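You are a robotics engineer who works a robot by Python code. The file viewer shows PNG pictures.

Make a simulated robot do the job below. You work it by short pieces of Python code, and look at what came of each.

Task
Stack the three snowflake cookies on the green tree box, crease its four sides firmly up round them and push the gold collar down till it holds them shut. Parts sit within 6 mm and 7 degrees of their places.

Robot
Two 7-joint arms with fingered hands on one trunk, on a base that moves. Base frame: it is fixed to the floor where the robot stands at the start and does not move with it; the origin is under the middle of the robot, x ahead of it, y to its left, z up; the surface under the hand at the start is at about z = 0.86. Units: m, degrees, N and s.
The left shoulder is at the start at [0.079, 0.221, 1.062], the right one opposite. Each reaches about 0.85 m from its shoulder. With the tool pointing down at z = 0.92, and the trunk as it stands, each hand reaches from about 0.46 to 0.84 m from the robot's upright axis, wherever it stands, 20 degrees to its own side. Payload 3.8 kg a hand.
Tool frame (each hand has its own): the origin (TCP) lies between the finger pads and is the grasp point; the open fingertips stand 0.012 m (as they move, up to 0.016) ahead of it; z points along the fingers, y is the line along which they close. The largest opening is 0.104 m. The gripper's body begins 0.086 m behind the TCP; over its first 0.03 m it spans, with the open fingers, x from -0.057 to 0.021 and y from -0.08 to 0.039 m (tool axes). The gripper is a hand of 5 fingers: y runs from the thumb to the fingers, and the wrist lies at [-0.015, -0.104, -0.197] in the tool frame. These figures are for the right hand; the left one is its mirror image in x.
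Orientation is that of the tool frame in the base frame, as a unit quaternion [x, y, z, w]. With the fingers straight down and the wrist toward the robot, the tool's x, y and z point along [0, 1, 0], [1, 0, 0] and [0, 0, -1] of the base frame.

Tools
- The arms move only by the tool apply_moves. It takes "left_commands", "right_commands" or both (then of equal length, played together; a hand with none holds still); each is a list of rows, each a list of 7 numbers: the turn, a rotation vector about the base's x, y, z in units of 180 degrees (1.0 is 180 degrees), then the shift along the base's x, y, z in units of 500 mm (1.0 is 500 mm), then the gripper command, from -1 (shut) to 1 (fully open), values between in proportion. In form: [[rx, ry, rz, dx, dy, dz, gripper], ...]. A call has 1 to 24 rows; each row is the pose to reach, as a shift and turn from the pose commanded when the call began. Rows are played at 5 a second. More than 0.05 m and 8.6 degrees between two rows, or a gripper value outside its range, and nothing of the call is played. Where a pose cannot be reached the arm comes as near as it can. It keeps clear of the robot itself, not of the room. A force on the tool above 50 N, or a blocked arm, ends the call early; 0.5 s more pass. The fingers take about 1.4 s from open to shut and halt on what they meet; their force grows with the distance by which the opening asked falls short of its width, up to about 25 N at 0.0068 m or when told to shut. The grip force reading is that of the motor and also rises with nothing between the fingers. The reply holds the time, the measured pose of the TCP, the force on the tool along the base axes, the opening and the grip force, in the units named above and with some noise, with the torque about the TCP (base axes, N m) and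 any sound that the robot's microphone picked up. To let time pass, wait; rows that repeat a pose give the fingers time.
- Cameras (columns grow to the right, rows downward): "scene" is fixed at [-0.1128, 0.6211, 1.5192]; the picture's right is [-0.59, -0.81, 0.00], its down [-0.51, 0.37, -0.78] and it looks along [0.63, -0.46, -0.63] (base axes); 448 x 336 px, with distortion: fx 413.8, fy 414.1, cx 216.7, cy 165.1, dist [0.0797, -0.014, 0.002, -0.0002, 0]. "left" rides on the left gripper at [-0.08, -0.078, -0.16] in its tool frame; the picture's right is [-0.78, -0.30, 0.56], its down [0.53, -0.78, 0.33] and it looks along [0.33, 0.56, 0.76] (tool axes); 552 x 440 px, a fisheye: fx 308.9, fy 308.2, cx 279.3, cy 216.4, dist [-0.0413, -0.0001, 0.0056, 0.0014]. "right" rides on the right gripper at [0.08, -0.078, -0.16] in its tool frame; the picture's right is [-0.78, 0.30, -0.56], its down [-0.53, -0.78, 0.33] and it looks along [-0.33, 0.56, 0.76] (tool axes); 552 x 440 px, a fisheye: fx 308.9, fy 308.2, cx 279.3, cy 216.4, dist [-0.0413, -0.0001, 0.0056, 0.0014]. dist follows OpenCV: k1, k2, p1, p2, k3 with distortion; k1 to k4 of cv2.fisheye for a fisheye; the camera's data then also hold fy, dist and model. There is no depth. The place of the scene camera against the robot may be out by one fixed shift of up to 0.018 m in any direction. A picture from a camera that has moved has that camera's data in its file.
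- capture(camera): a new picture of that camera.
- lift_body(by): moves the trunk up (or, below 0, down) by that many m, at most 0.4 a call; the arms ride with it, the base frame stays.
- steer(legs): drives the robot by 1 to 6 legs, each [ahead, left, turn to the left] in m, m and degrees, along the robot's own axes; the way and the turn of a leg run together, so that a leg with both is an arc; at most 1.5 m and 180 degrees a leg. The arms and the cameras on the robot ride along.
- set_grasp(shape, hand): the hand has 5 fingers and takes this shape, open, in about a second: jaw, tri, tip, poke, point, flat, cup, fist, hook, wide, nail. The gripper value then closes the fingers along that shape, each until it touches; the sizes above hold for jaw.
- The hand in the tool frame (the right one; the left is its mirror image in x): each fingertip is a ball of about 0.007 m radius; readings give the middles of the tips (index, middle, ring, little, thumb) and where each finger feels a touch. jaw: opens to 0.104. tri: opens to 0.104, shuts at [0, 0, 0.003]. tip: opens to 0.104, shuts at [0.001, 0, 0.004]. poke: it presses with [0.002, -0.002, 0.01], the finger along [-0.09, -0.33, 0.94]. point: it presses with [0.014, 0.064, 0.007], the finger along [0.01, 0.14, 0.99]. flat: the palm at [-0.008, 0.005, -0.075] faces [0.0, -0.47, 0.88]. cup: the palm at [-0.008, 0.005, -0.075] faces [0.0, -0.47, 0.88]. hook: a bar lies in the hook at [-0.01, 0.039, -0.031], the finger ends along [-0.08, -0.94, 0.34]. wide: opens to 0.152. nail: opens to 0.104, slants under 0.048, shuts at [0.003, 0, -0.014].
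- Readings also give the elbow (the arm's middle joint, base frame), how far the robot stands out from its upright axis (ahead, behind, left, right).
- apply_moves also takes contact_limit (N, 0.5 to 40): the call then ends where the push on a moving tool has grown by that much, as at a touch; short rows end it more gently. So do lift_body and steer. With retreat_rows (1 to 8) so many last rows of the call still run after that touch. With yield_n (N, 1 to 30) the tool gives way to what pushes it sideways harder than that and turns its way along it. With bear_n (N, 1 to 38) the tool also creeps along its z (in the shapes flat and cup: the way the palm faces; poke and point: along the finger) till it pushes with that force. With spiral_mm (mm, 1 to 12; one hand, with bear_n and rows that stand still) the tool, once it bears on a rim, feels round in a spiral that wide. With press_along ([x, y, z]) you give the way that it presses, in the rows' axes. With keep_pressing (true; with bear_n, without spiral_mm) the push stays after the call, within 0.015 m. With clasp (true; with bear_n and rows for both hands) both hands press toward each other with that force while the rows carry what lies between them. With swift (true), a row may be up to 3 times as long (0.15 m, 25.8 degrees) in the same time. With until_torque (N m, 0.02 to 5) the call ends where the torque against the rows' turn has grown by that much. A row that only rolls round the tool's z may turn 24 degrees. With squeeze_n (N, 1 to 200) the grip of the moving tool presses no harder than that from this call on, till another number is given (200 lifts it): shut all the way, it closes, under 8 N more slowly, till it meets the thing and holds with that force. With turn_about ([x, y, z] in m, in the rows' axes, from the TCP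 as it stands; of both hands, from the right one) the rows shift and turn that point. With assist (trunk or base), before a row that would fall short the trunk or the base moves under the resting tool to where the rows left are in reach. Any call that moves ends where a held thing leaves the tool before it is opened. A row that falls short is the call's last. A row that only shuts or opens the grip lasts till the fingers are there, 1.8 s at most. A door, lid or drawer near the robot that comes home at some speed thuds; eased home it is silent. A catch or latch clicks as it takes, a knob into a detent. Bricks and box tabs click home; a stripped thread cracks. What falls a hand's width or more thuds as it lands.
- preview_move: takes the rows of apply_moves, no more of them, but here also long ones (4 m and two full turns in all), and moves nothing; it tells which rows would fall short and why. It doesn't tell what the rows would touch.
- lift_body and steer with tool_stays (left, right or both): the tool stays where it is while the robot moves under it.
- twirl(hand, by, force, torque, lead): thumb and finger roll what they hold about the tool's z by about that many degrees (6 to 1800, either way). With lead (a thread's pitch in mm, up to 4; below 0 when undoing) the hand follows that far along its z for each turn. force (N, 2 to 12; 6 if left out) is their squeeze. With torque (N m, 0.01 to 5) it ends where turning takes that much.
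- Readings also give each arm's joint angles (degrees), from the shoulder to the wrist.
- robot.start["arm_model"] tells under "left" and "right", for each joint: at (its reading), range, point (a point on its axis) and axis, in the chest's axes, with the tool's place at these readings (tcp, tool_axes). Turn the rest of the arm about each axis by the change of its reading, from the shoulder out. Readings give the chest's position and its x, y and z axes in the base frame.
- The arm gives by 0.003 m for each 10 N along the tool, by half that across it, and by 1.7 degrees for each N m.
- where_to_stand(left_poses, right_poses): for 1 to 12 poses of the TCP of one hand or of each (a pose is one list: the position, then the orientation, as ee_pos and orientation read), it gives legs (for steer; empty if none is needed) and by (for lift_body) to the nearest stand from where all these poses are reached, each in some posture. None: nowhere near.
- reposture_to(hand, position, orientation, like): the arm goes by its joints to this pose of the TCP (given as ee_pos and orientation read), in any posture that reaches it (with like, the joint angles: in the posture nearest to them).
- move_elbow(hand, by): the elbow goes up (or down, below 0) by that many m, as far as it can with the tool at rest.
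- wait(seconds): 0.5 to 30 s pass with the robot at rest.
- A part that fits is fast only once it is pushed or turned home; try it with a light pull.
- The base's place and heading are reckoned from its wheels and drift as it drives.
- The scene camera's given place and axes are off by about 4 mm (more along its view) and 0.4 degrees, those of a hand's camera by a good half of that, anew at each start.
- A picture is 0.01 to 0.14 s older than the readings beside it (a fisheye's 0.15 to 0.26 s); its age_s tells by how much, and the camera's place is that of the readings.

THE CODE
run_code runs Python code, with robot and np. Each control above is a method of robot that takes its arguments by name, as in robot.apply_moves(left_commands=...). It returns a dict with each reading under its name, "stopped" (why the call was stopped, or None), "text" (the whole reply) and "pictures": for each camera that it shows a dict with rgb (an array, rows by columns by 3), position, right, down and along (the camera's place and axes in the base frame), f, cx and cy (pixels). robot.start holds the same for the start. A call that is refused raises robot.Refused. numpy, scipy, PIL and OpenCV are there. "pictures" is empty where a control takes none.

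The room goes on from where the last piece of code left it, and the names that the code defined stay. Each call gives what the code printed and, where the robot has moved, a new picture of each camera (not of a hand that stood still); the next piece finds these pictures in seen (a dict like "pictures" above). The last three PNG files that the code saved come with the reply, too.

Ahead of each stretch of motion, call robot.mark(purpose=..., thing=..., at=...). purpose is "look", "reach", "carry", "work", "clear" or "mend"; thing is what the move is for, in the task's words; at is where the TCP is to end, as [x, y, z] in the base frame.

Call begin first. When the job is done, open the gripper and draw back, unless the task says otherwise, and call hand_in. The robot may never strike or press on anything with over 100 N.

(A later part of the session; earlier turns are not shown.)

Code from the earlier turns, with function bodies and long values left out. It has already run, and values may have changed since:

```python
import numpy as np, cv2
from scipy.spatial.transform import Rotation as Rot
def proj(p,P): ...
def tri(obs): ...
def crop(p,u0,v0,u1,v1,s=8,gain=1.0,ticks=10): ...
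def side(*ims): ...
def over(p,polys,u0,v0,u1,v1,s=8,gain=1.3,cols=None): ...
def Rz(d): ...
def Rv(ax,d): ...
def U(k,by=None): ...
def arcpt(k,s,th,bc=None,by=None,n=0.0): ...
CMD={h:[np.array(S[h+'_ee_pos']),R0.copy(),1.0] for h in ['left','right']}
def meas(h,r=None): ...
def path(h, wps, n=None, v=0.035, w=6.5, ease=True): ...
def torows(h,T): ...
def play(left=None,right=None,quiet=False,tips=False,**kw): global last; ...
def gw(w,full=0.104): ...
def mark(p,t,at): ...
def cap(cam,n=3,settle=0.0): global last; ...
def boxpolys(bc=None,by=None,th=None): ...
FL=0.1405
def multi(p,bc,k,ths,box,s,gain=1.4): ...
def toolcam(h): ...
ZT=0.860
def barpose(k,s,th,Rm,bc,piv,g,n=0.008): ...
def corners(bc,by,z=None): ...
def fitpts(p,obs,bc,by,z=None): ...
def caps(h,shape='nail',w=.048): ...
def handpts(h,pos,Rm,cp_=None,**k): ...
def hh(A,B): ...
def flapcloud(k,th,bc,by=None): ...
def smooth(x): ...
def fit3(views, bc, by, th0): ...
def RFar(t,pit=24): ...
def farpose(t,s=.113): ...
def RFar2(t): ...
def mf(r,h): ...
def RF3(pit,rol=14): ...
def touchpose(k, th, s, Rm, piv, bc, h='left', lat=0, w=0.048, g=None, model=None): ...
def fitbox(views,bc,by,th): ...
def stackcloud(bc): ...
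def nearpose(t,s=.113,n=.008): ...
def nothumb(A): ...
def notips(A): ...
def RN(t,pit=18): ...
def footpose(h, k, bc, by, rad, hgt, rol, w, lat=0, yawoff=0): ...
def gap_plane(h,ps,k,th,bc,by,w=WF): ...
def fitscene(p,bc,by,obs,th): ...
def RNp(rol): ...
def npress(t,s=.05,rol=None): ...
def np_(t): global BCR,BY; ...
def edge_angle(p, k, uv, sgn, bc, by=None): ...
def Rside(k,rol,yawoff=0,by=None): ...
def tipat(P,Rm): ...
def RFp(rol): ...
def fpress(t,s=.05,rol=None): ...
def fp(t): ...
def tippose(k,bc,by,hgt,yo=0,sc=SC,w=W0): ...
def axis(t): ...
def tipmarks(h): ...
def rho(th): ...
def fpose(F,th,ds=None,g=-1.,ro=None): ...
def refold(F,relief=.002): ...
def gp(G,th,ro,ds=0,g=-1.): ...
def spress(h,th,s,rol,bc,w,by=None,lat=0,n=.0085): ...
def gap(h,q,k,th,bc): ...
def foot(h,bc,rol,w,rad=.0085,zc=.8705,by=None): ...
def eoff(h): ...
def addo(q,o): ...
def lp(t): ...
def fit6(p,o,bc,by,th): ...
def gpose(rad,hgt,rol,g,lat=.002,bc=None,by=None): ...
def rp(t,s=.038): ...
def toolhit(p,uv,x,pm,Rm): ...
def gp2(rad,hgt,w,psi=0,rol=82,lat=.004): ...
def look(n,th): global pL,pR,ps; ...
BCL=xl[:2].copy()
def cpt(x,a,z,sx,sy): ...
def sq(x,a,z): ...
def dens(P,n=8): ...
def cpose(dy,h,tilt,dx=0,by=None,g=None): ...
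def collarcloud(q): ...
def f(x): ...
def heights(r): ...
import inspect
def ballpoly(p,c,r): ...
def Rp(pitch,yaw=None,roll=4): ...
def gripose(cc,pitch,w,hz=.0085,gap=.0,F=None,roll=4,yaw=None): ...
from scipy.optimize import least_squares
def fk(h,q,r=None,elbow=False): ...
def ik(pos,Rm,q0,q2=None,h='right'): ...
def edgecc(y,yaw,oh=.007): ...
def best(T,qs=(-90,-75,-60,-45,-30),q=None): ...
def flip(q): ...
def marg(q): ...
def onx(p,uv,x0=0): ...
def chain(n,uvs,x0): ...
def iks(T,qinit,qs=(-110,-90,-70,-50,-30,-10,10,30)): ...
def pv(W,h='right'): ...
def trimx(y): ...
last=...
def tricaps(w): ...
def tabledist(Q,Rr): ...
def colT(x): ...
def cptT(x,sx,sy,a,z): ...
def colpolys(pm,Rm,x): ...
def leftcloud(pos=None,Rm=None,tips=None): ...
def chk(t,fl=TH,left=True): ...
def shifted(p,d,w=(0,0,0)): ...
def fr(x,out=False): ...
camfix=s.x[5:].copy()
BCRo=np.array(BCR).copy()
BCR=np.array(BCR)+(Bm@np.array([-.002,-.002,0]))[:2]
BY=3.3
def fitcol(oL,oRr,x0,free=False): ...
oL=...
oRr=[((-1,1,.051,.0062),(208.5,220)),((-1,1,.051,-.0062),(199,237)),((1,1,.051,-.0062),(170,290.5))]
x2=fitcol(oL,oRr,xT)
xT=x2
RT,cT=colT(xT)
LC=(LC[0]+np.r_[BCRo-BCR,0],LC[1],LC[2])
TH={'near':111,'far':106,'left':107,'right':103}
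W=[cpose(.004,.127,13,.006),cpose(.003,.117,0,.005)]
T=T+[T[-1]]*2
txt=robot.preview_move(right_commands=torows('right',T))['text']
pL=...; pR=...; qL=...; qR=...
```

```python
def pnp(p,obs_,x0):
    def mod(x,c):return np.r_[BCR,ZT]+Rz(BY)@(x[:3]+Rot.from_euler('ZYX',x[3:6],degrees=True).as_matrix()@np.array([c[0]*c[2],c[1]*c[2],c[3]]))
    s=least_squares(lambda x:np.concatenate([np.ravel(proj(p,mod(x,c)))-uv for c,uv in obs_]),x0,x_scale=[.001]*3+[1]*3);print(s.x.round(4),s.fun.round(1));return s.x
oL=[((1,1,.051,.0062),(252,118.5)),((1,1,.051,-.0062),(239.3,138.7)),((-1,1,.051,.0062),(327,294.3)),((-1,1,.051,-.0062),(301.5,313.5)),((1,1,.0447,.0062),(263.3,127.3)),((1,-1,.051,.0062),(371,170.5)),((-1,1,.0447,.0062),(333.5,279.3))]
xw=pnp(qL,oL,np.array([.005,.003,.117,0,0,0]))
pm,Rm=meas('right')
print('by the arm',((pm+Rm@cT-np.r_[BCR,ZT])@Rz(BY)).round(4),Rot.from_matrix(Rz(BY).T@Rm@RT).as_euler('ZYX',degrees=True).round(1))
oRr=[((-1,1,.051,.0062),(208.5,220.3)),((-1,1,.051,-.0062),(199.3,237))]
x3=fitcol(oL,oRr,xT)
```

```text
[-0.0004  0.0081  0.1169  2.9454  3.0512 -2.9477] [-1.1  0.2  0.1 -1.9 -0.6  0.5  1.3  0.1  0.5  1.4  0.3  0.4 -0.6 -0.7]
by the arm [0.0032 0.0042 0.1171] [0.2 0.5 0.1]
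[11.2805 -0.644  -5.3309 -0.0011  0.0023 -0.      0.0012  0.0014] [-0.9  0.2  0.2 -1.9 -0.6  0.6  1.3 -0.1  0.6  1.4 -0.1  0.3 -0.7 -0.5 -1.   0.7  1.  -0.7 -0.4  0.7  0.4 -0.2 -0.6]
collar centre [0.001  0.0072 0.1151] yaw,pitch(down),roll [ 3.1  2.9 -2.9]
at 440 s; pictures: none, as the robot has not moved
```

```python
xT=x3.copy();RT,cT=colT(xT)
pl,Rl,gl=CMD['left'];print(pl,gl)
uL=U('left')
TL=[(pl,Rl,gw(.100,.152)),(pl+uL*.001,Rl,gw(.112,.152)),(pl+uL*.004,Rl,gw(.118,.152))]
sv=CMD['left'];CMD['left']=list(TL[-1])
Rmid=Rside('left',45,by=BY)
TL+=path('left',[(pl+uL*.05+[0,0,.002],Rl,None),(pl+uL*.095+[0,0,.022],Rside('left',68,by=BY),gw(.11,.152)),(pl+uL*.105+[0,0,.08],Rmid,gw(.09,.152))],13);CMD['left']=sv
A1=cpose(0.0,.116,0,.001);A2=cpose(0.0,.094,0,.001)
TR=path('right',[A1],4)+[A1]*6
sv=CMD['right'];CMD['right']=list(A1);TR+=path('right',[A2],6);CMD['right']=sv
TL+=[TL[-1]]*2;TR+=[TR[-1]]*2
TH={'near':103,'far':103,'left':104,'right':103};FC={k:flapcloud(k,TH[k],BCR,BY) for k in TH}
tl=np.array(last['left_fingertips'])
for a,b in zip(TL,TR):
    w=(a[2]+1)*.076;tp=tl.copy();tp[:3,1]=w/2+.007;tp[3,1]=w/2+.005;tp[4,1]=-w/2-.007
    LCa=leftcloud(a[0]+[0,0,.002],a[1],tp);LCa=(LCa[0]-np.r_[np.array(BCR)-BCL,0],LCa[1],LCa[2]);P,Rr=tricaps(.013)
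    print(a[0].round(3),'table',tabledist(LCa[0],LCa[1]),'hand',hh(LCa,(b[0]+P@b[1].T,Rr,P))[0],'collar',hh(LCa,collarcloud(b))[0],'sides',[hh(LCa,FC[k])[0] for k in TH])
txt=robot.preview_move(left_commands=torows('left',TL),right_commands=torows('right',TR))['text'];print(txt)
print(pv([TL[-1],(np.r_[BCR,ZT+.17]+uL*.04,Rside('left',15,by=BY),None),(np.r_[BCR,ZT+.15],Rside('left',4,by=BY),None),(np.r_[BCR,ZT+.062],Rside('left',4,by=BY),None)],'left'))
```

```text
[0.4385 0.3371 0.9104] 0.42105263157894735
[0.438 0.337 0.91 ] table 10 hand 14 collar 15 sides [-9, -7, -12, 33]
[0.438 0.338 0.91 ] table 10 hand 8 collar 19 sides [-8, -5, -9, 36]
[0.438 0.341 0.91 ] table 10 hand 5 collar 24 sides [-6, -2, -6, 39]
[0.438 0.351 0.911] table 10 hand 7 collar 29 sides [-5, 3, -2, 48]
[0.437 0.37  0.911] table 11 hand 17 collar 33 sides [-1, 7, 6, 65]
[0.436 0.388 0.913] table 12 hand 31 collar 43 sides [6, 16, 12, 82]
[0.434 0.409 0.918] table 19 hand 52 collar 45 sides [22, 30, 21, 104]
[0.433 0.427 0.927] table 30 hand 72 collar 46 sides [43, 47, 39, 123]
[0.433 0.433 0.936] table 41 hand 80 collar 44 sides [53, 55, 48, 129]
[0.433 0.436 0.944] table 51 hand 82 collar 41 sides [59, 61, 53, 130]
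[0.433 0.438 0.952] table 62 hand 83 collar 40 sides [64, 66, 57, 131]
[0.433 0.44  0.961] table 72 hand 81 collar 40 sides [69, 70, 61, 131]
[0.433 0.441 0.97 ] table 82 hand 81 collar 41 sides [73, 74, 65, 131]
[0.432 0.442 0.979] table 92 hand 81 collar 44 sides [77, 78, 68, 130]
[0.432 0.442 0.987] table 101 hand 83 collar 49 sides [80, 80, 71, 130]
[0.432 0.442 0.99 ] table 105 hand 84 collar 52 sides [81, 82, 72, 129]
[0.432 0.442 0.99 ] table 105 hand 84 collar 52 sides [81, 82, 72, 129]
[0.432 0.442 0.99 ] table 105 hand 84 collar 52 sides [81, 82, 72, 129]
every row is in reach
left fingertips at the last pose, as now bent (base frame): [[0.483, 0.438, 0.995], [0.483, 0.451, 0.983], [0.492, 0.466, 0.975], [0.498, 0.497, 0.983], [0.379, 0.437, 0.99]]
right fingertips at the last pose, as now bent (base frame): [[0.384, 0.339, 0.967], [0.387, 0.322, 0.967], [0.326, 0.297, 0.937], [0.323, 0.284, 0.935], [0.389, 0.331, 0.943]]
every row is in reach
at 440 s; pictures: scene
```

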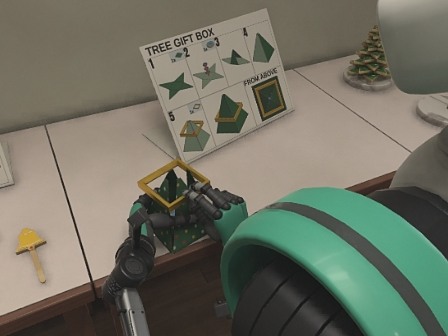

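```python
TL[1]=(TL[1][0]+uL*.001,Rl,gw(.107,.152));TL[2]=(TL[2][0]+uL*.002,Rl,gw(.110,.152));TL[3]=(TL[3][0]+uL*.002,TL[3][1],gw(.114,.152))
mark('carry','gold collar',TR[-1][0])
r=play(left=TL,right=TR,tips=True)
pR=cap('right',3,.2);pL=cap('left',3);ps=cap('scene',3)
pm,Rm=meas('right')
side(over(pR,colpolys(pm,Rm,xT),120,170,380,440,3,1.6),crop(pL,200,90,552,400,3,1.4)).save('d52.png');crop(ps,120,140,260,270,7,1.5).save('d53.png')
```

```text
t 443.4 stopped None
left pos [0.4333 0.4424 0.9919] err [0.9 0.5 1.5] rot [-0.2 -0.4  0.1] F [-0.2, -0.3, 0.2] w 0.0901 gf 0.1 q [9.3, 49.4, -6.1, 118.1, 69.8, -54.7, 40.2] el [0.0218, 0.6953, 1.034]
   tips [[-0.0065, 0.052, 0.0038], [0.0113, 0.0522, 0.0041], [0.0269, 0.0528, -0.0006], [0.0425, 0.0528, -0.0171], [-0.0004, -0.0528, 0.0027]]
right pos [0.3838 0.3314 0.9531] err [-1.8  1.   0.7] rot [ 0.2  0.5 -0.2] F [0.9, 0.6, -1.0] w 0.0135 gf 13.6 q [20.5, 9.5, -73.0, 74.5, -124.8, -85.1, 124.5] el [0.0941, 0.0142, 0.9462]
   tips [[0.0084, 0.0123, 0.0034], [-0.009, 0.0129, 0.003], [-0.025, -0.0043, -0.065], [-0.0361, -0.0062, -0.0698], [0.0, -0.0118, 0.0024]]
    left_mean force: [0.03, -0.21, 0.13] | right_mean force: [0.76, -0.01, -0.7] | right_touch: [[0.0087, 0.0077, 0.0032], [-0.0085, 0.0083, 0.0015], -, -, [0.0009, -0.0071, 0.0033]] | left joints allow a turn about the tool's z of: [190.0, -140.0] | right joints allow a turn about the tool's z of: [60.0, -90.0]
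at 443 s; pictures: scene, right, left, d52.png, d53.png
```

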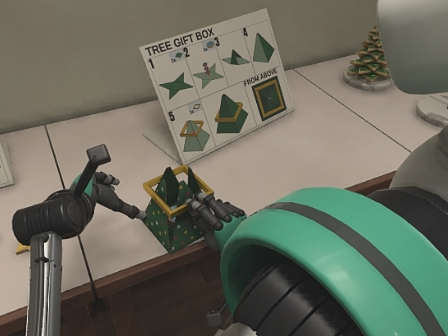

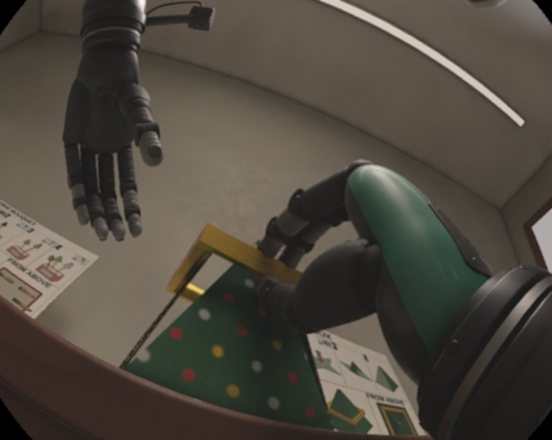

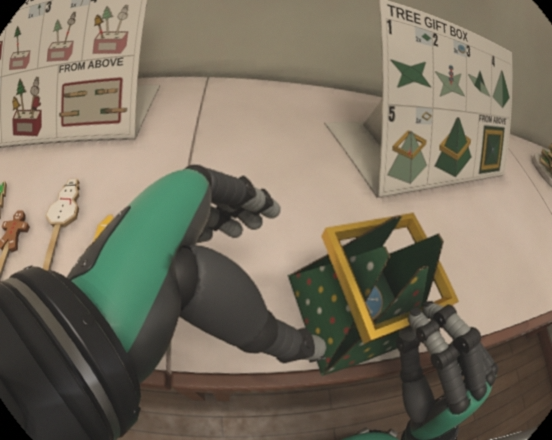

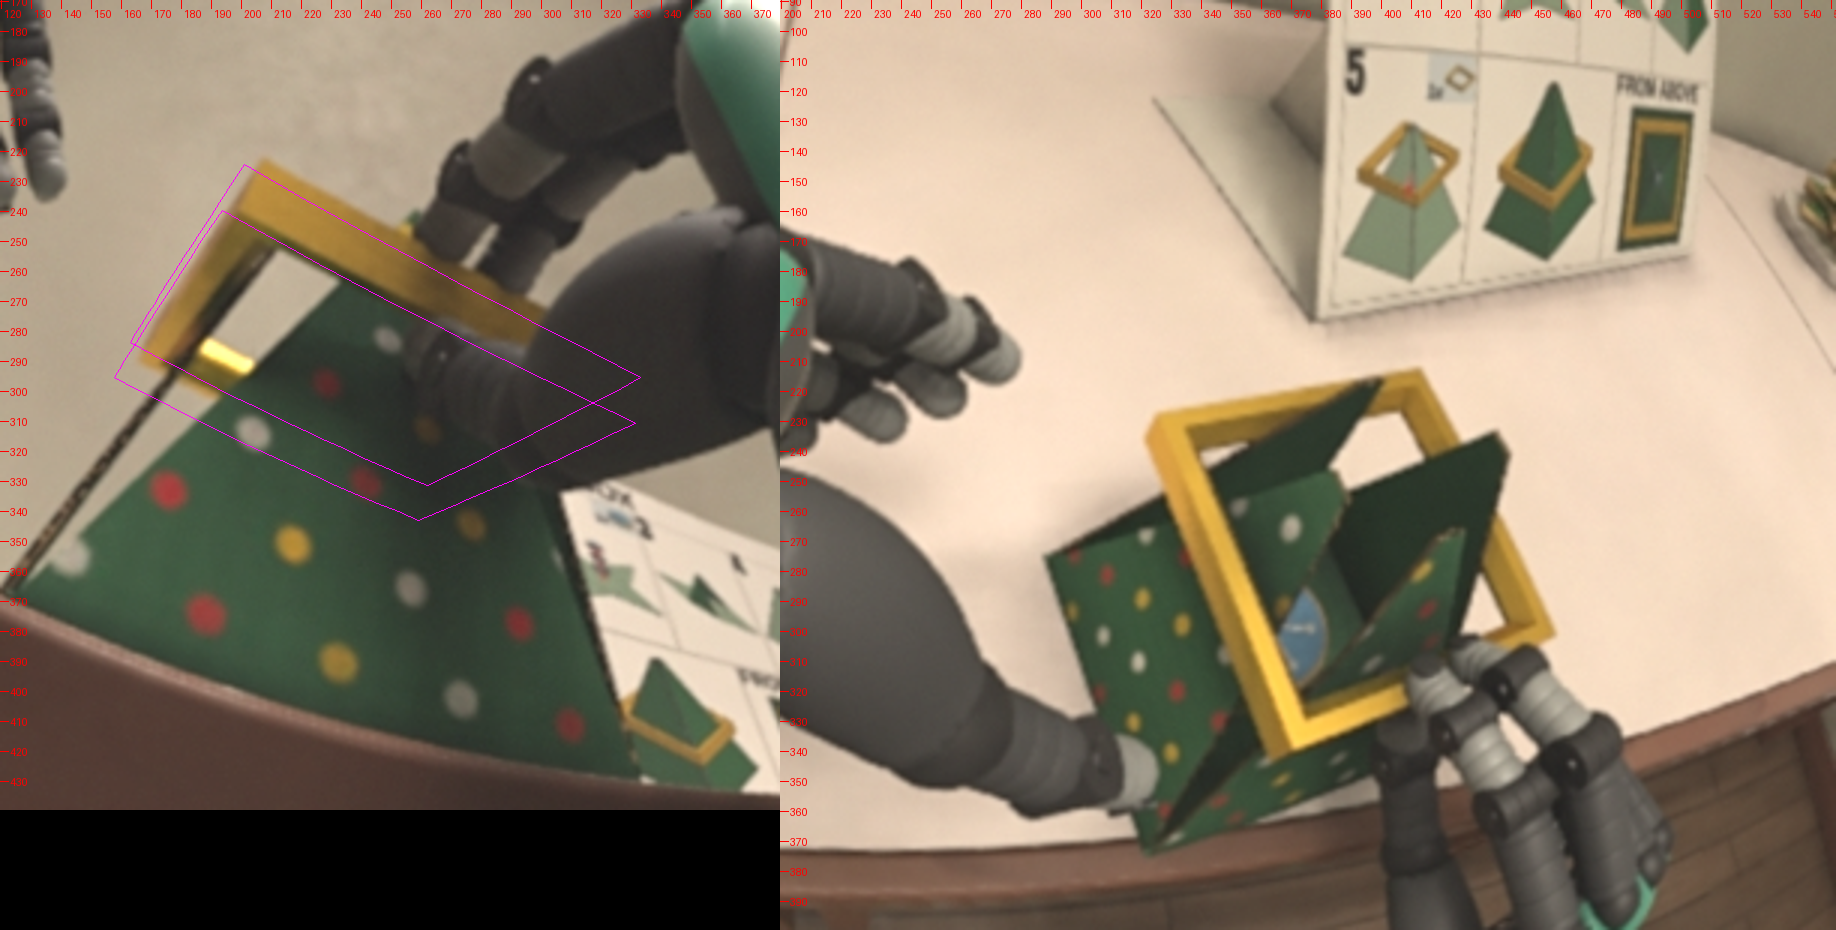

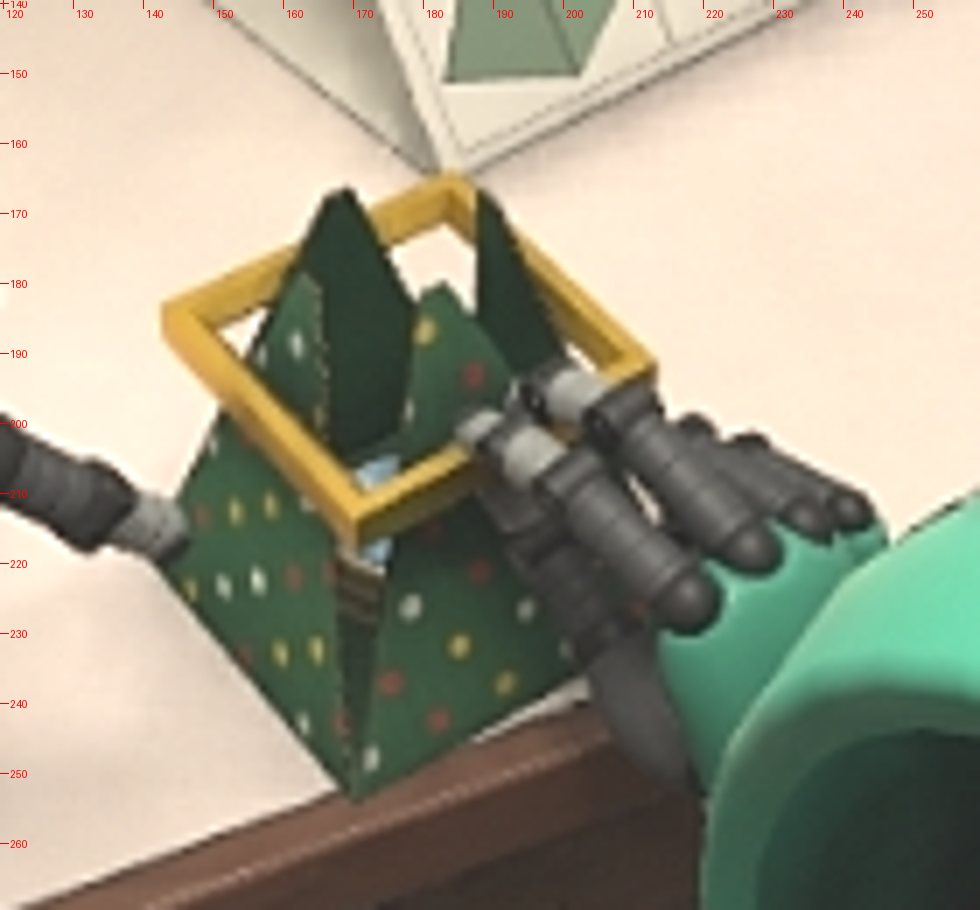

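```python
side(over(pL,boxpolys(BCR,BY,th={'near':105,'far':103,'left':103,'right':103}),275,200,470,385,5,1.5),crop(pL,275,200,470,385,5,1.5)).save('d54.png')
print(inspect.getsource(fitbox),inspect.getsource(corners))
```

```text
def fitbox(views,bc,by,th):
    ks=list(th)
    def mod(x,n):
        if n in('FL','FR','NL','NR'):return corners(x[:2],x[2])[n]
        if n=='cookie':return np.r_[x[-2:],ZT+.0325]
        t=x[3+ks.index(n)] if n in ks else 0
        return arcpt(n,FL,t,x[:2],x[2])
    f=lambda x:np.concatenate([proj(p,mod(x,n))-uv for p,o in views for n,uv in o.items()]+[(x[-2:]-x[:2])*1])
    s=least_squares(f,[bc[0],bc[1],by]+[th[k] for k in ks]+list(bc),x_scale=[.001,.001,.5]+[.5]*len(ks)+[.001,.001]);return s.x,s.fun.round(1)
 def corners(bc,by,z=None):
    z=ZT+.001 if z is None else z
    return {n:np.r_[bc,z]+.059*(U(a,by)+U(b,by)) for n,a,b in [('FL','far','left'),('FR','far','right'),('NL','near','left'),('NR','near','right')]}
at 443 s; pictures: d54.png
```

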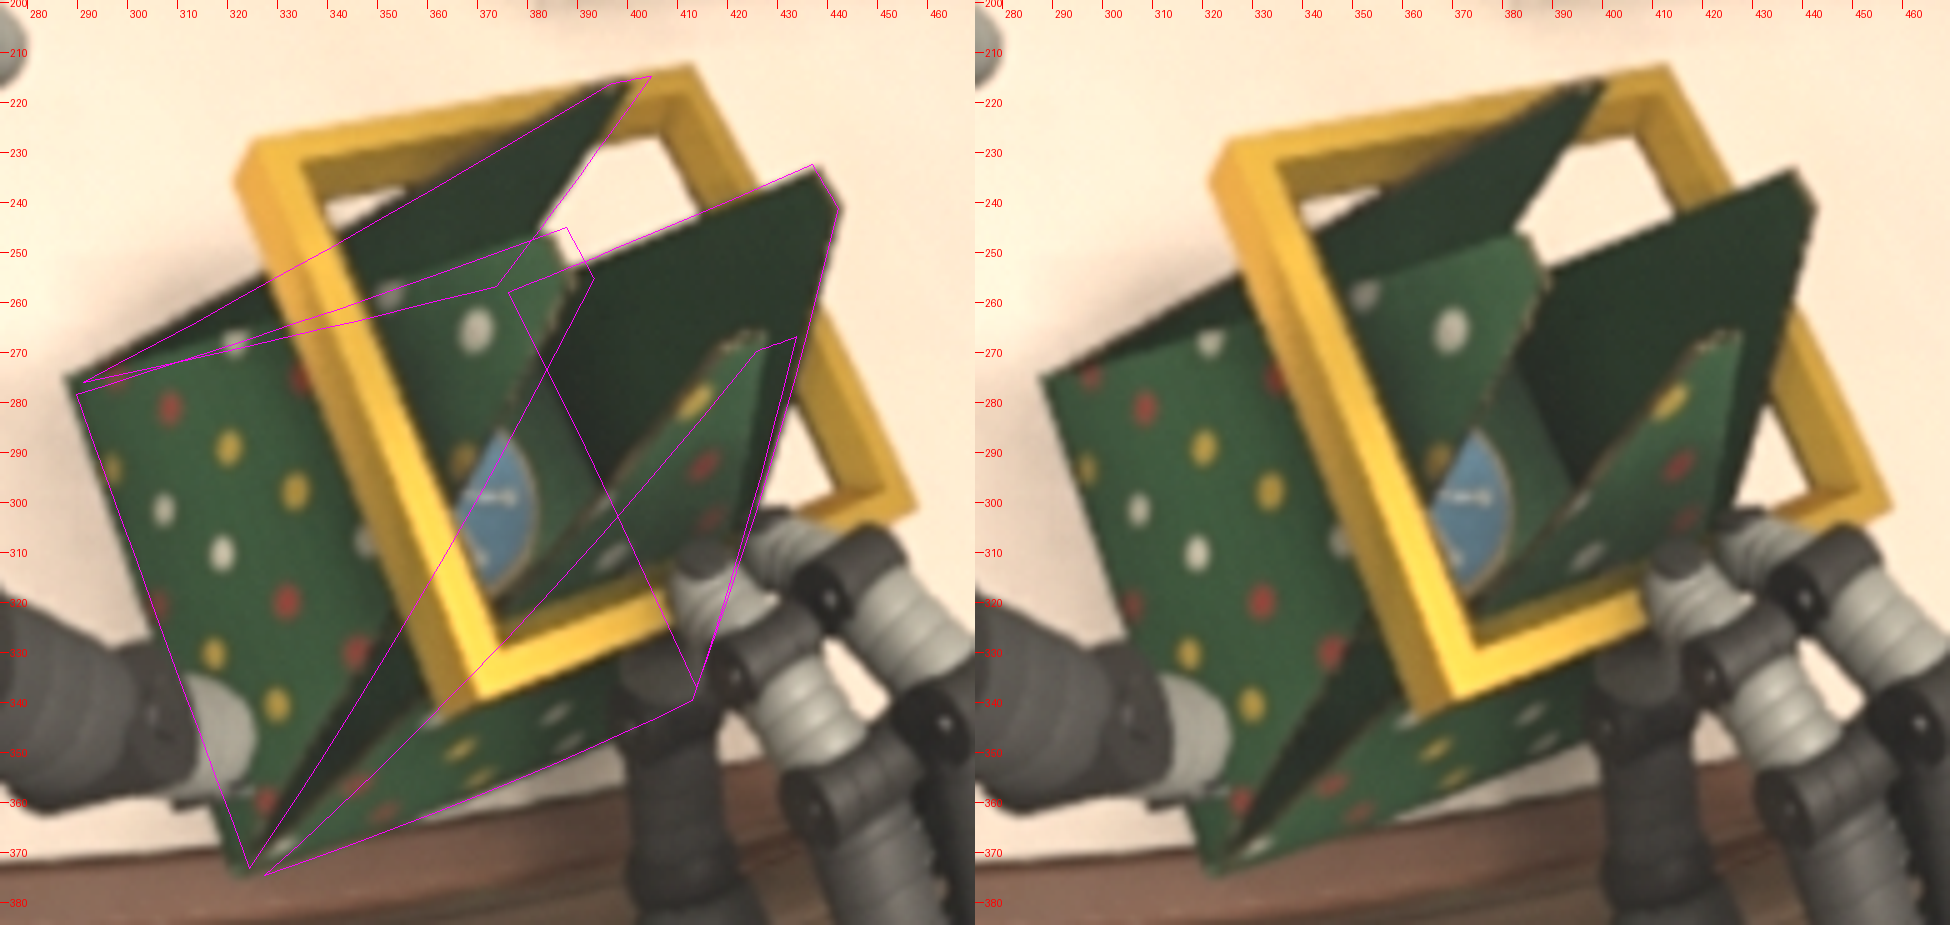

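```python
xb,res=fitbox([(pL,{'FL':(287.6,275),'NL':(323,374.5),'far':(396.5,215.3),'left':(386.5,250),'right':(440.7,236.8),'near':(423.5,267.3)})],BCR,BY,{'near':105,'far':103,'left':103,'right':103});print(xb.round(4),res)
print('box in BCR frame',((np.r_[xb[:2],0]-np.r_[BCR,0])@Rz(BY)).round(4),xb[2]-BY)
oL=[((1,1,.051,.0062),(325,226.8)),((1,1,.051,-.0062),(320.7,235.3)),((1,-1,.051,.0062),(413,211.7)),((-1,1,.051,.0062),(370.3,339.3)),((-1,1,.051,-.0062),(362.5,343.3)),((-1,-1,.051,.0062),(458.3,301)),((1,1,.0447,.0062),(334.3,232)),((-1,1,.0447,.0062),(374.3,329.5))]
xw=pnp(pL,oL,np.array([0,0,.094,0,0,0]))
pm,Rm=meas('right');print('by the arm',((pm+Rm@cT-np.r_[BCR,ZT])@Rz(BY)).round(4),Rot.from_matrix(Rz(BY).T@Rm@RT).as_euler('ZYX',degrees=True).round(1))
```

```text
[  0.4343   0.3388   2.4539 106.132  102.7082 102.8149 101.5219   0.4343   0.3388] [-0.7  0.9 -1.7  1.   1.4 -0.6  0.   0.1 -0.3 -0.7  1.  -0.9  0.  -0. ]
box in BCR frame [0.0004 0.003  0.    ] -0.8460999695429439
[ 0.0007 -0.0016  0.0939 -0.637  -2.6575 -0.4284] [-0.1  0.2  0.2 -0.5 -0.1  0.2 -0.3  0.2  0.8 -0.1  0.   0.1 -0.2  0.  -0.3  0. ]
by the arm [-0.0008  0.0009  0.0943] [-0.2  0.4  0.2]
at 443 s; pictures: none, as the robot has not moved
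```

```python
p0,R0_,g=CMD['right']
tgt=p0+U('left')*.004+[0,0,-.0215];Rt=Rv(U('left'),4.5)@R0_
mark('carry','gold collar',tgt)
T=path('right',[(p0+U('left')*.003+[0,0,-.007],Rv(U('left'),2)@R0_,None),(tgt,Rt,None)],7);T+=[T[-1]]*2
r=play(right=T,tips=True)
pR=cap('right',3,.2);pL=cap('left',3);ps=cap('scene',3)
side(crop(pR,120,170,380,440,3,1.6),crop(pL,275,200,470,385,5,1.5)).save('d55.png');crop(ps,120,140,260,270,7,1.5).save('d56.png')
```

```text
t 445.3 stopped None
right pos [0.3859 0.3352 0.9316] err [0.5 0.8 0.7] rot [ 0.3  0.2 -0.2] F [0.6, 0.2, -0.7] w 0.0136 gf 14.1 q [19.1, 8.3, -72.9, 72.8, -122.5, -84.0, 124.9] el [0.0867, 0.0194, 0.9419]
   tips [[0.0094, 0.0119, 0.0031], [-0.009, 0.0129, 0.003], [-0.025, -0.0043, -0.065], [-0.0361, -0.0062, -0.0698], [0.001, -0.0126, 0.0015]]
    left_mean force: [-0.07, -0.26, -0.31] | right_mean force: [-0.24, 0.02, -0.33] | right_touch: [[0.009, 0.0083, 0.0032], [-0.0093, 0.0084, 0.0021], -, -, [-0.0002, -0.0075, 0.0029]] | right joints allow a turn about the tool's z of: [60.0, -80.0]
at 445 s; pictures: scene, right, d55.png, d56.png
```

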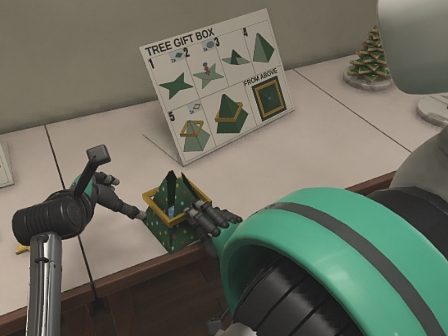

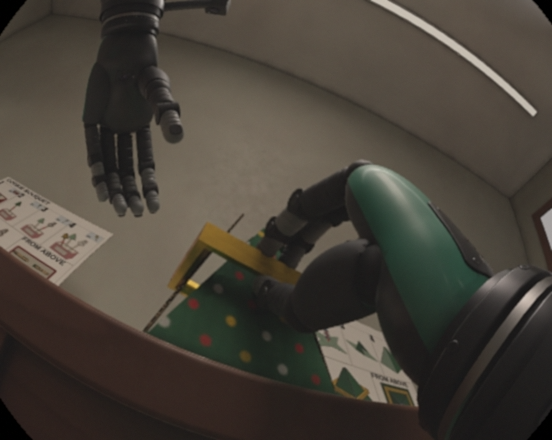

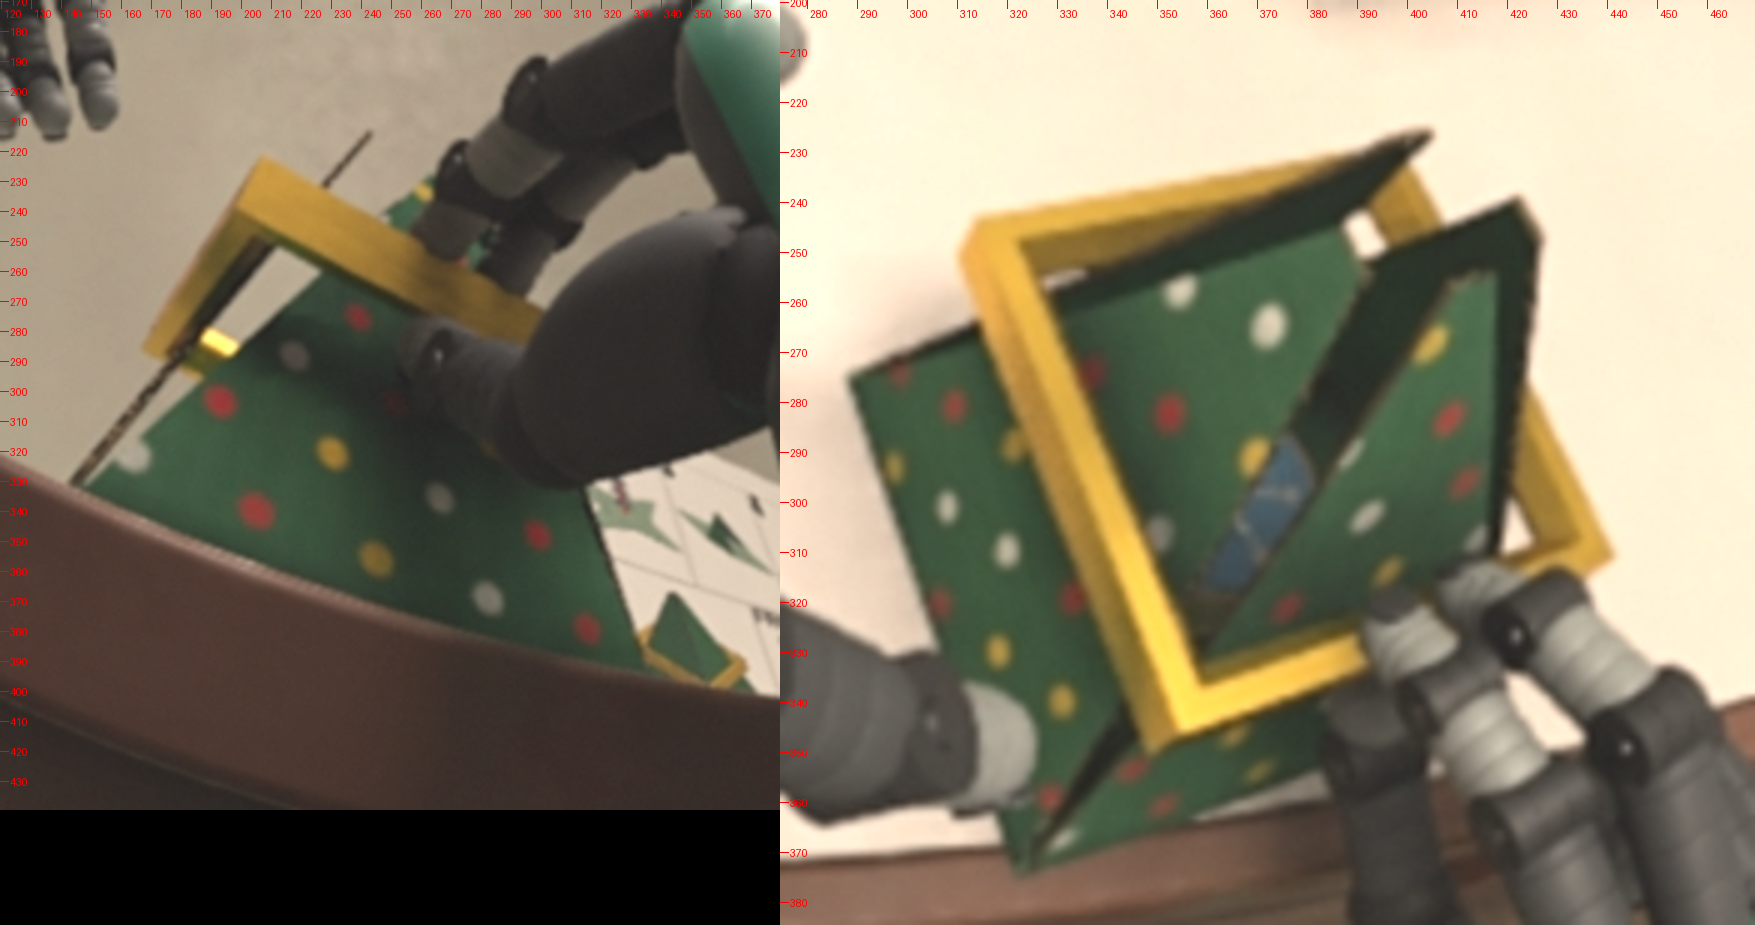

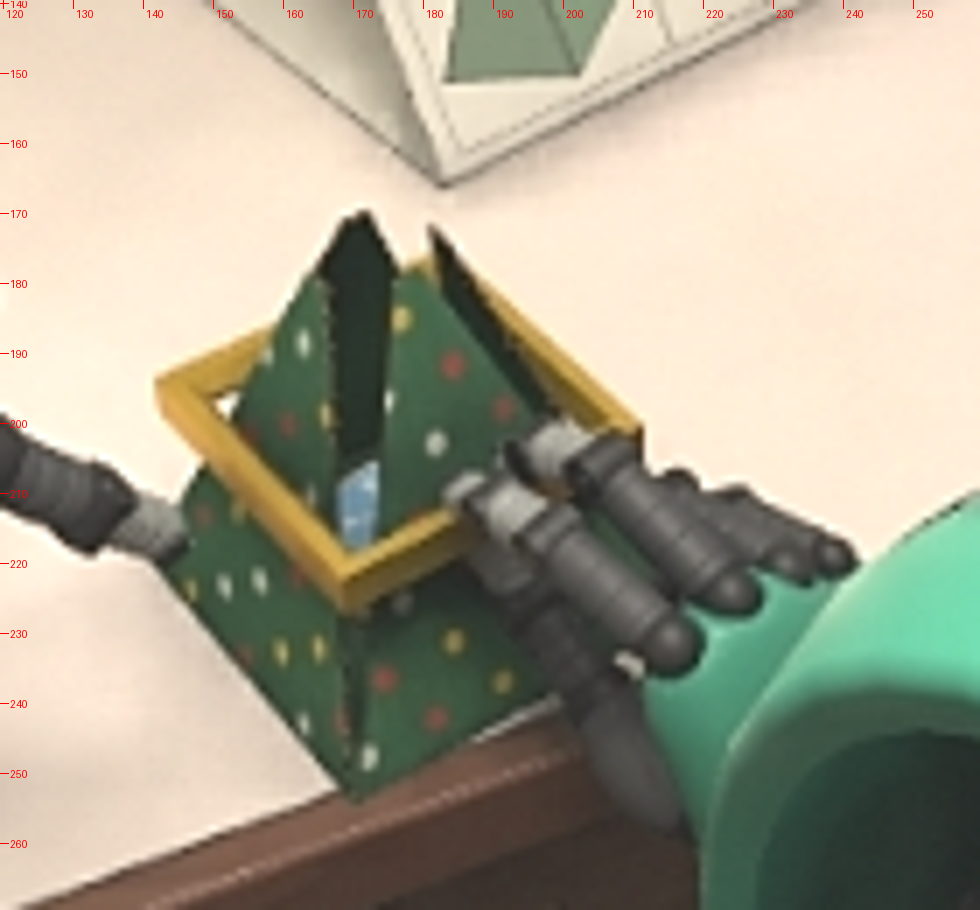

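```python
p0,R0_,g=CMD['right'];eb=U('far')
T=[(p0,R0_,gw(.012)),(p0-eb*.001,R0_,gw(.019)),(p0-eb*.004,R0_,gw(.026)),(p0-eb*.011-[0,0,.001],R0_,gw(.032))]
sv=CMD['right'];CMD['right']=list(T[-1])
T+=path('right',[(p0-eb*.028-U('left')*.002,R0_,gw(.036)),(p0-eb*.045-U('left')*.045+[0,0,.01],Rz(6)@Rv(U('left'),4)@R0_,gw(.04))],7);CMD['right']=sv
T+=[T[-1]]
txt=robot.preview_move(right_commands=torows('right',T))['text'];print(txt)
if 'short' not in txt:
    mark('clear','gold collar',T[-1][0])
    r=play(right=T,tips=True)
    pR=cap('right',3,.3);pL=cap('left',3);ps=cap('scene',3)
    side(crop(pR,60,170,320,440,3,1.6),crop(pL,275,200,470,385,5,1.5)).save('d57.png');crop(ps,120,140,260,270,7,1.5).save('d58.png')
```

```text
every row is in reach
right fingertips at the last pose, as now bent (base frame): [[0.342, 0.296, 0.954], [0.347, 0.279, 0.955], [0.286, 0.247, 0.935], [0.284, 0.234, 0.933], [0.344, 0.289, 0.93]]
t 448.0 stopped None
right pos [0.3424 0.287  0.9428] err [-0.7  0.1  1.9] rot [-0.3  0.6  0. ] F [-0.2, 0.1, 0.0] w 0.0393 gf 0.1 q [14.3, 25.0, -74.9, 94.2, -120.3, -78.4, 123.5] el [0.059, -0.0661, 0.9499]
   tips [[0.0089, 0.0266, 0.0043], [-0.0076, 0.0266, 0.0038], [-0.0253, -0.0071, -0.056], [-0.0353, -0.0074, -0.0627], [0.0005, -0.0267, 0.0027]]
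    right joints allow a turn about the tool's z of: [70.0, -80.0]
at 448 s; pictures: scene, right, d57.png, d58.png
```

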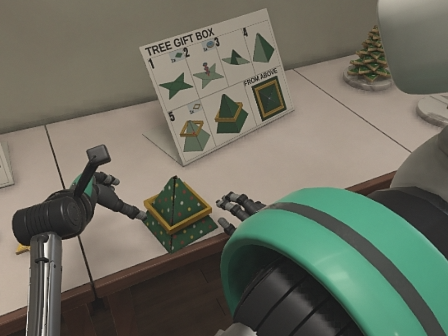

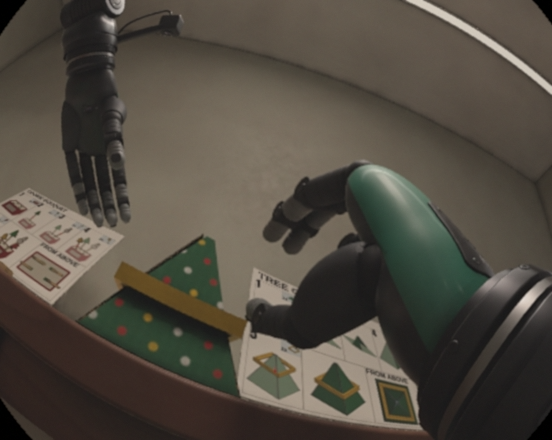

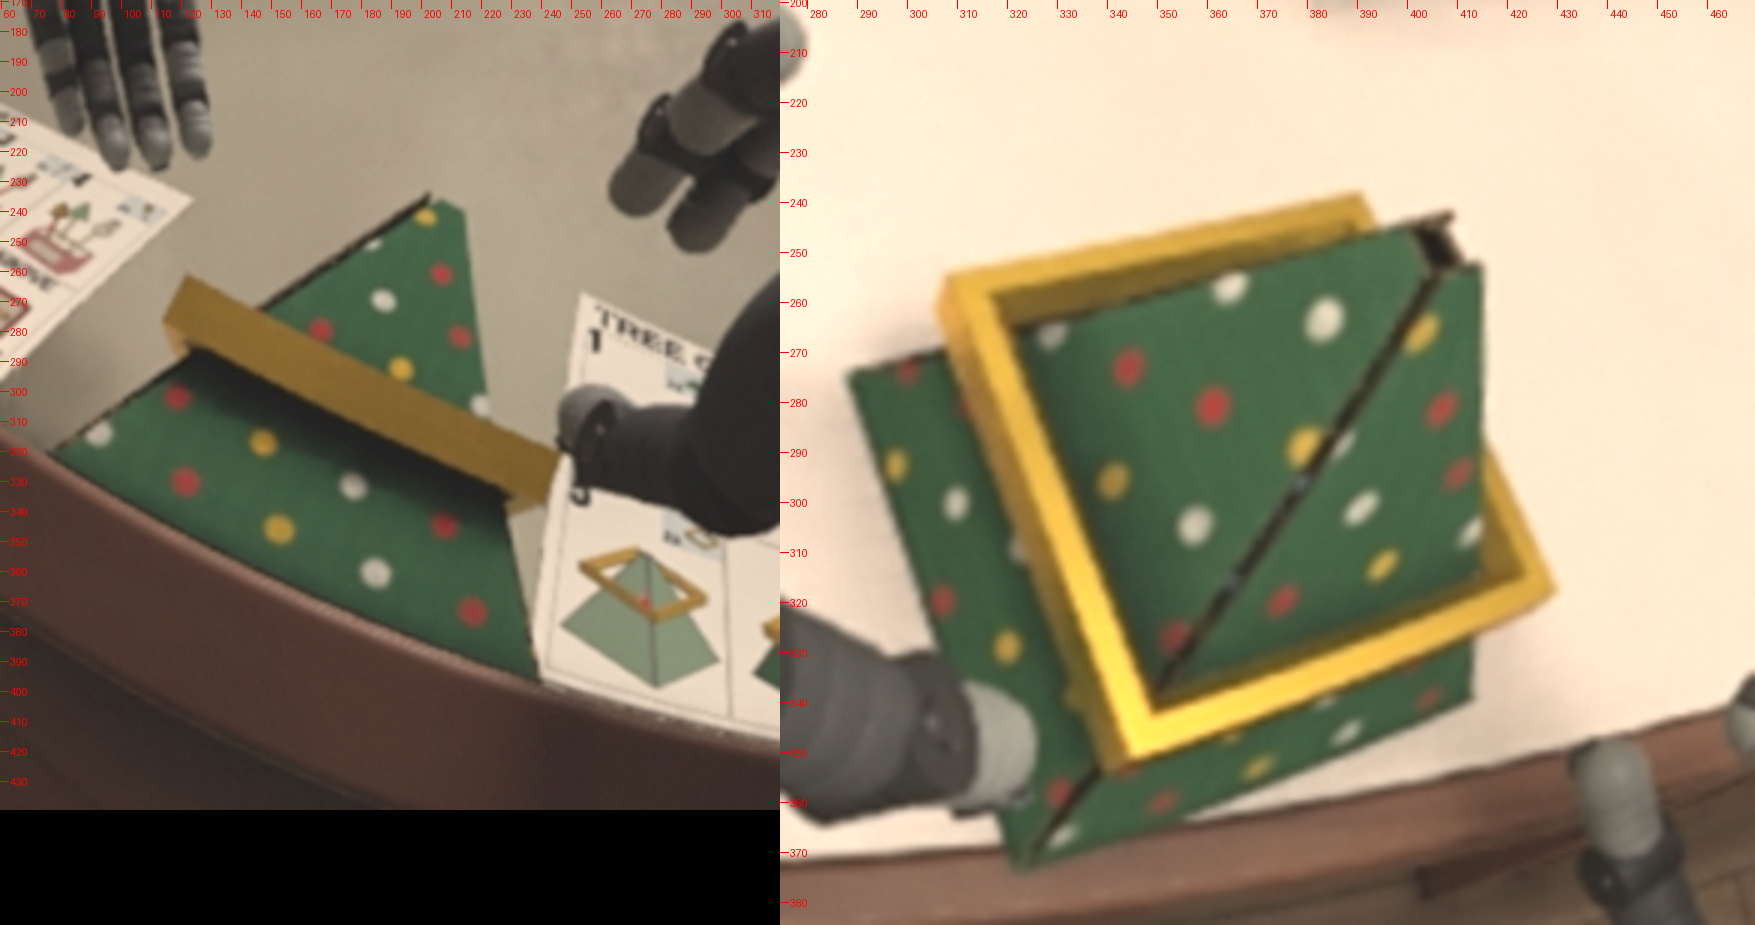

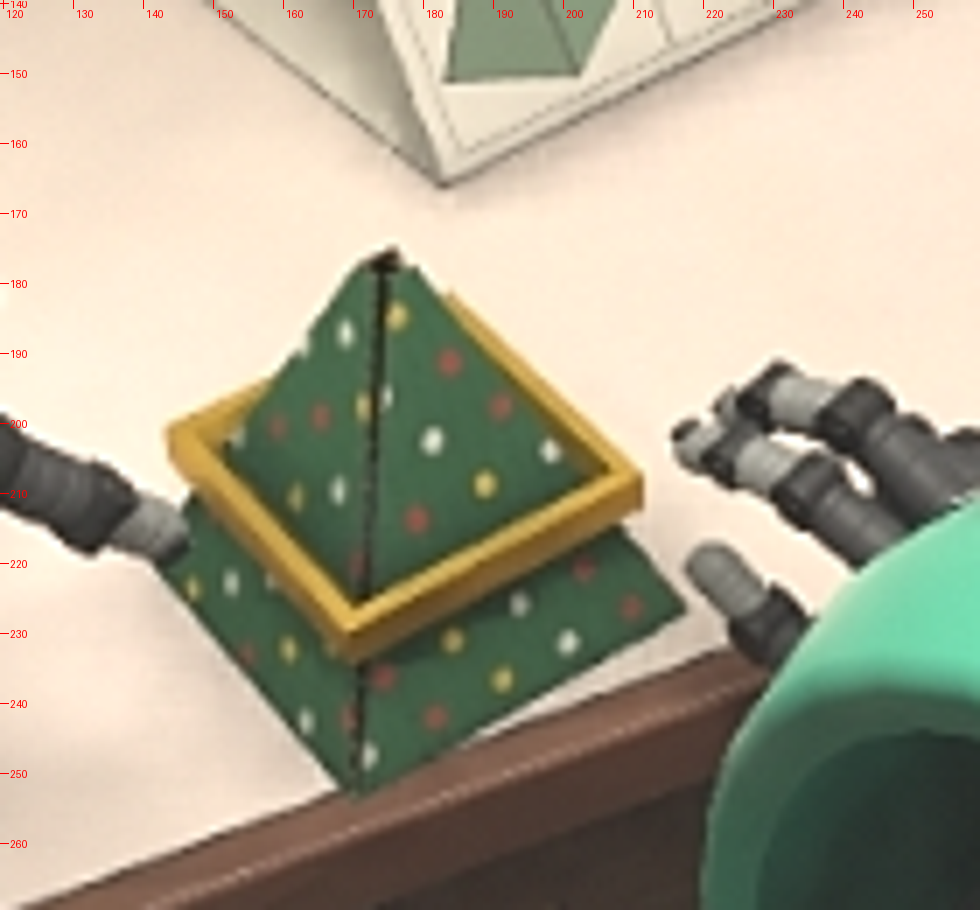

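```python
xb,res=fitbox([(pL,{'FL':(287.4,274),'NL':(323,374),'NR':(413,339),'far':(405,243),'left':(402.5,250),'right':(410,248),'near':(410.5,253.5)})],BCR,BY,{'near':112,'far':112,'left':112,'right':112});print(xb.round(4),res)
oL=[((1,1,.051,.0062),(308,254)),((1,1,.051,-.0062),(305.3,261)),((1,-1,.051,.0062),(390.5,237.3)),((-1,1,.051,.0062),(344,351.5)),((-1,1,.051,-.0062),(338.5,354.5)),((-1,-1,.051,.0062),(430,317.7)),((1,1,.0447,.0062),(316,258.7)),((-1,1,.0447,.0062),(348.5,342.7)),((-1,-1,.0447,.0062),(423.5,314))]
xw=pnp(pL,oL,np.array([0,0,.055,0,0,0]))
CP=np.r_[BCR,ZT]+Rz(BY)@xw[:3];CPY=BY+xw[3];print(CP,CPY)
pLpre=pL
tl=np.array([[-0.0065,0.0475,0.004],[0.0113,0.0477,0.004],[0.0269,0.048,-0.0003],[0.0425,0.047,-0.0165],[0,-0.048,0.003]])
FC={k:flapcloud(k,112.8,CP[:2],CPY) for k in TH}
for rol in (0,4,8):
    Rq=Rside('left',rol,by=CPY);P=CP+[0,0,.0062+.0065]-Rq@np.array([.004,0,.0035])
    LCa=leftcloud(P,Rq,tl);LCa=(LCa[0]-np.r_[np.array(BCR)-BCL,0],LCa[1],LCa[2])
    print(rol,P.round(4),[round(float((P+Rq@t)[2]-CP[2]-.0062),4) for t in tl],[hh(LCa,FC[k]) [:2] for k in TH])
```

```text
[  0.4349   0.3388   2.8221 112.9039 112.6876 111.2255 114.0705   0.4349   0.3388] [-0.9  1.6 -1.4  1.  -0.8  0.4  1.6 -0.4  0.1 -1.4  0.   0.1  1.2 -1.3 -0.  -0. ]
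[ 0.0033  0.0005  0.0466 -1.2354 -0.1872 -1.3586] [-0.2  0.4 -0.1 -0.4  0.3  0.  -0.  -0.2  1.  -0.2  0.   0.  -0.2 -0.1 -0.5  0.1 -0.2  0.4]
[0.4373 0.3365 0.9066] 2.0646372437410703
0 [0.4374 0.3325 0.9228] [0.006, 0.006, 0.0103, 0.0265, 0.007] [(0, array([ 0.002, -0.018, -0.076])), (4, array([-0.006,  0.048,  0.004])), (1, array([ 0.002, -0.018, -0.076])), (0, array([ 0.002, -0.018, -0.076]))]
4 [0.4374 0.3328 0.9231] [0.0067, 0.0055, 0.0087, 0.0238, 0.0073] [(0, array([ 0.002, -0.018, -0.076])), (4, array([0.011, 0.048, 0.004])), (0, array([ 0.002, -0.018, -0.076])), (2, array([ 0.002, -0.02 , -0.072]))]
8 [0.4374 0.3331 0.9234] [0.0075, 0.005, 0.0071, 0.0209, 0.0076] [(0, array([ 0.002, -0.022, -0.068])), (4, array([0.011, 0.048, 0.004])), (0, array([ 0.002, -0.022, -0.068])), (5, array([ 0.002, -0.02 , -0.072]))]
at 448 s; pictures: none, as the robot has not moved
```

```python
eP=U('far',CPY);sP=U('left',CPY)
def presspose(rol,w,up,CPc=None):
    CPc=CP if CPc is None else CPc
    a=w/2+.007;tl=np.array([[-0.0065,a,0.0039],[0.0113,a,0.0041],[0.0269,a+.0006,-0.0005],[0.0425,a,-0.0168],[-.0002,-a-.0005,0.0028]])
    f_=lambda p:(Rv(sP,-p)@Rside('left',rol,by=CPY)@((tl[1]*.4+tl[2]*.6)-tl[4]))[2]
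    ps_=np.linspace(-10,15,251);p=ps_[np.argmin([abs(f_(x)) for x in ps_])]
    Rq=Rv(sP,-p)@Rside('left',rol,by=CPY);m=(tl[1]*.4+tl[2]*.6+tl[4])/2
    return (CPc+[0,0,.0062+.0068+up]-Rq@m,Rq,gw(w,.152)),tl,p
Q,tl,p=presspose(22,.080,0);print(Q[0],p,[((Q[0]+Q[1]@t-CP)@Rz(CPY)).round(4).tolist() for t in tl])
Q1=presspose(22,.080,.012)[0]
W=[(Q1[0]+sP*.055+[0,0,.035],presspose(33,.08,0)[0][1],gw(.084,.152)),(Q1[0]+sP*.012+[0,0,.014],presspose(24,.08,0)[0][1],Q1[2]),Q1]
T=path('left',W,10);T+=[T[-1]]*2
P,Rr=tricaps(.04);pm,Rm=meas('right');HR=(pm+P@Rm.T,Rr,P)
for a in T[:10]+[Q]:
    LCa=leftcloud(a[0],a[1],tl);LCa=(LCa[0]-np.r_[np.array(BCR)-BCL,0],LCa[1],LCa[2]);print(a[0].round(3),[hh(LCa,FC[k])[0] for k in TH],'right hand',hh(LCa,HR)[0])
txt=robot.preview_move(left_commands=torows('left',T))['text'];print(txt)
if 'short' not in txt:
    mark('reach','gold collar',Q[0])
    r=play(left=T,tips=True)
    pL=cap('left',3,.2);pR=cap('right',3);ps=cap('scene',3)
    side(crop(pR,60,170,320,440,3,1.6),over(pL,[dens(sq([CP[0],CP[1],CPY],a,CP[2]-ZT+.0062),20) for a in (.051,.0447)],170,150,440,420,3,1.4)).save('d59.png')
```

```text
[0.4373 0.3278 0.9254] 3.9000000000000004 [[0.0467, -0.0162, 0.0208], [0.0471, 0.0002, 0.0139], [0.0478, 0.0164, 0.0124], [0.0466, 0.037, 0.0216], [-0.0475, -0.0099, 0.013]]
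[0.433 0.436 0.989] [79, 78, 78, 98] right hand 128
[0.433 0.423 0.986] [67, 66, 66, 86] right hand 115
[0.434 0.41  0.982] [54, 54, 54, 74] right hand 103
[0.435 0.396 0.977] [41, 43, 41, 63] right hand 92
[0.435 0.383 0.972] [30, 32, 30, 53] right hand 80
[0.436 0.368 0.967] [21, 24, 21, 42] right hand 69
[0.436 0.354 0.96 ] [17, 18, 18, 32] right hand 59
[0.437 0.34  0.952] [14, 14, 15, 23] right hand 53
[0.437 0.332 0.943] [9, 11, 9, 18] right hand 48
[0.437 0.328 0.937] [7, 9, 7, 15] right hand 44
[0.437 0.328 0.925] [3, 4, 3, 12] right hand 42
every row is in reach
left fingertips at the last pose, as now bent (base frame): [[0.489, 0.323, 0.942], [0.489, 0.339, 0.936], [0.489, 0.355, 0.934], [0.488, 0.377, 0.943], [0.384, 0.325, 0.934]]
t 451.0 stopped None
left pos [0.4358 0.327  0.9407] err [-1.5 -0.8  3.3] rot [-0.3  0.  -0.3] F [0.6, -0.1, -0.3] w 0.0798 gf 0.1 q [25.4, 33.3, -34.6, 120.7, 26.1, -71.6, 54.2] el [0.0887, 0.6225, 0.9982]
   tips [[-0.0065, 0.047, 0.004], [0.0106, 0.0471, 0.004], [0.0277, 0.0488, -0.0005], [0.0418, 0.0487, -0.0153], [-0.0001, -0.0467, 0.0021]]
    left_mean force: [-0.01, -0.23, 0.35] | right_mean force: [-0.06, 0.03, 0.13] | left joints allow a turn about the tool's z of: [220.0, -60.0]
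at 451 s; pictures: scene, left, d59.png
```

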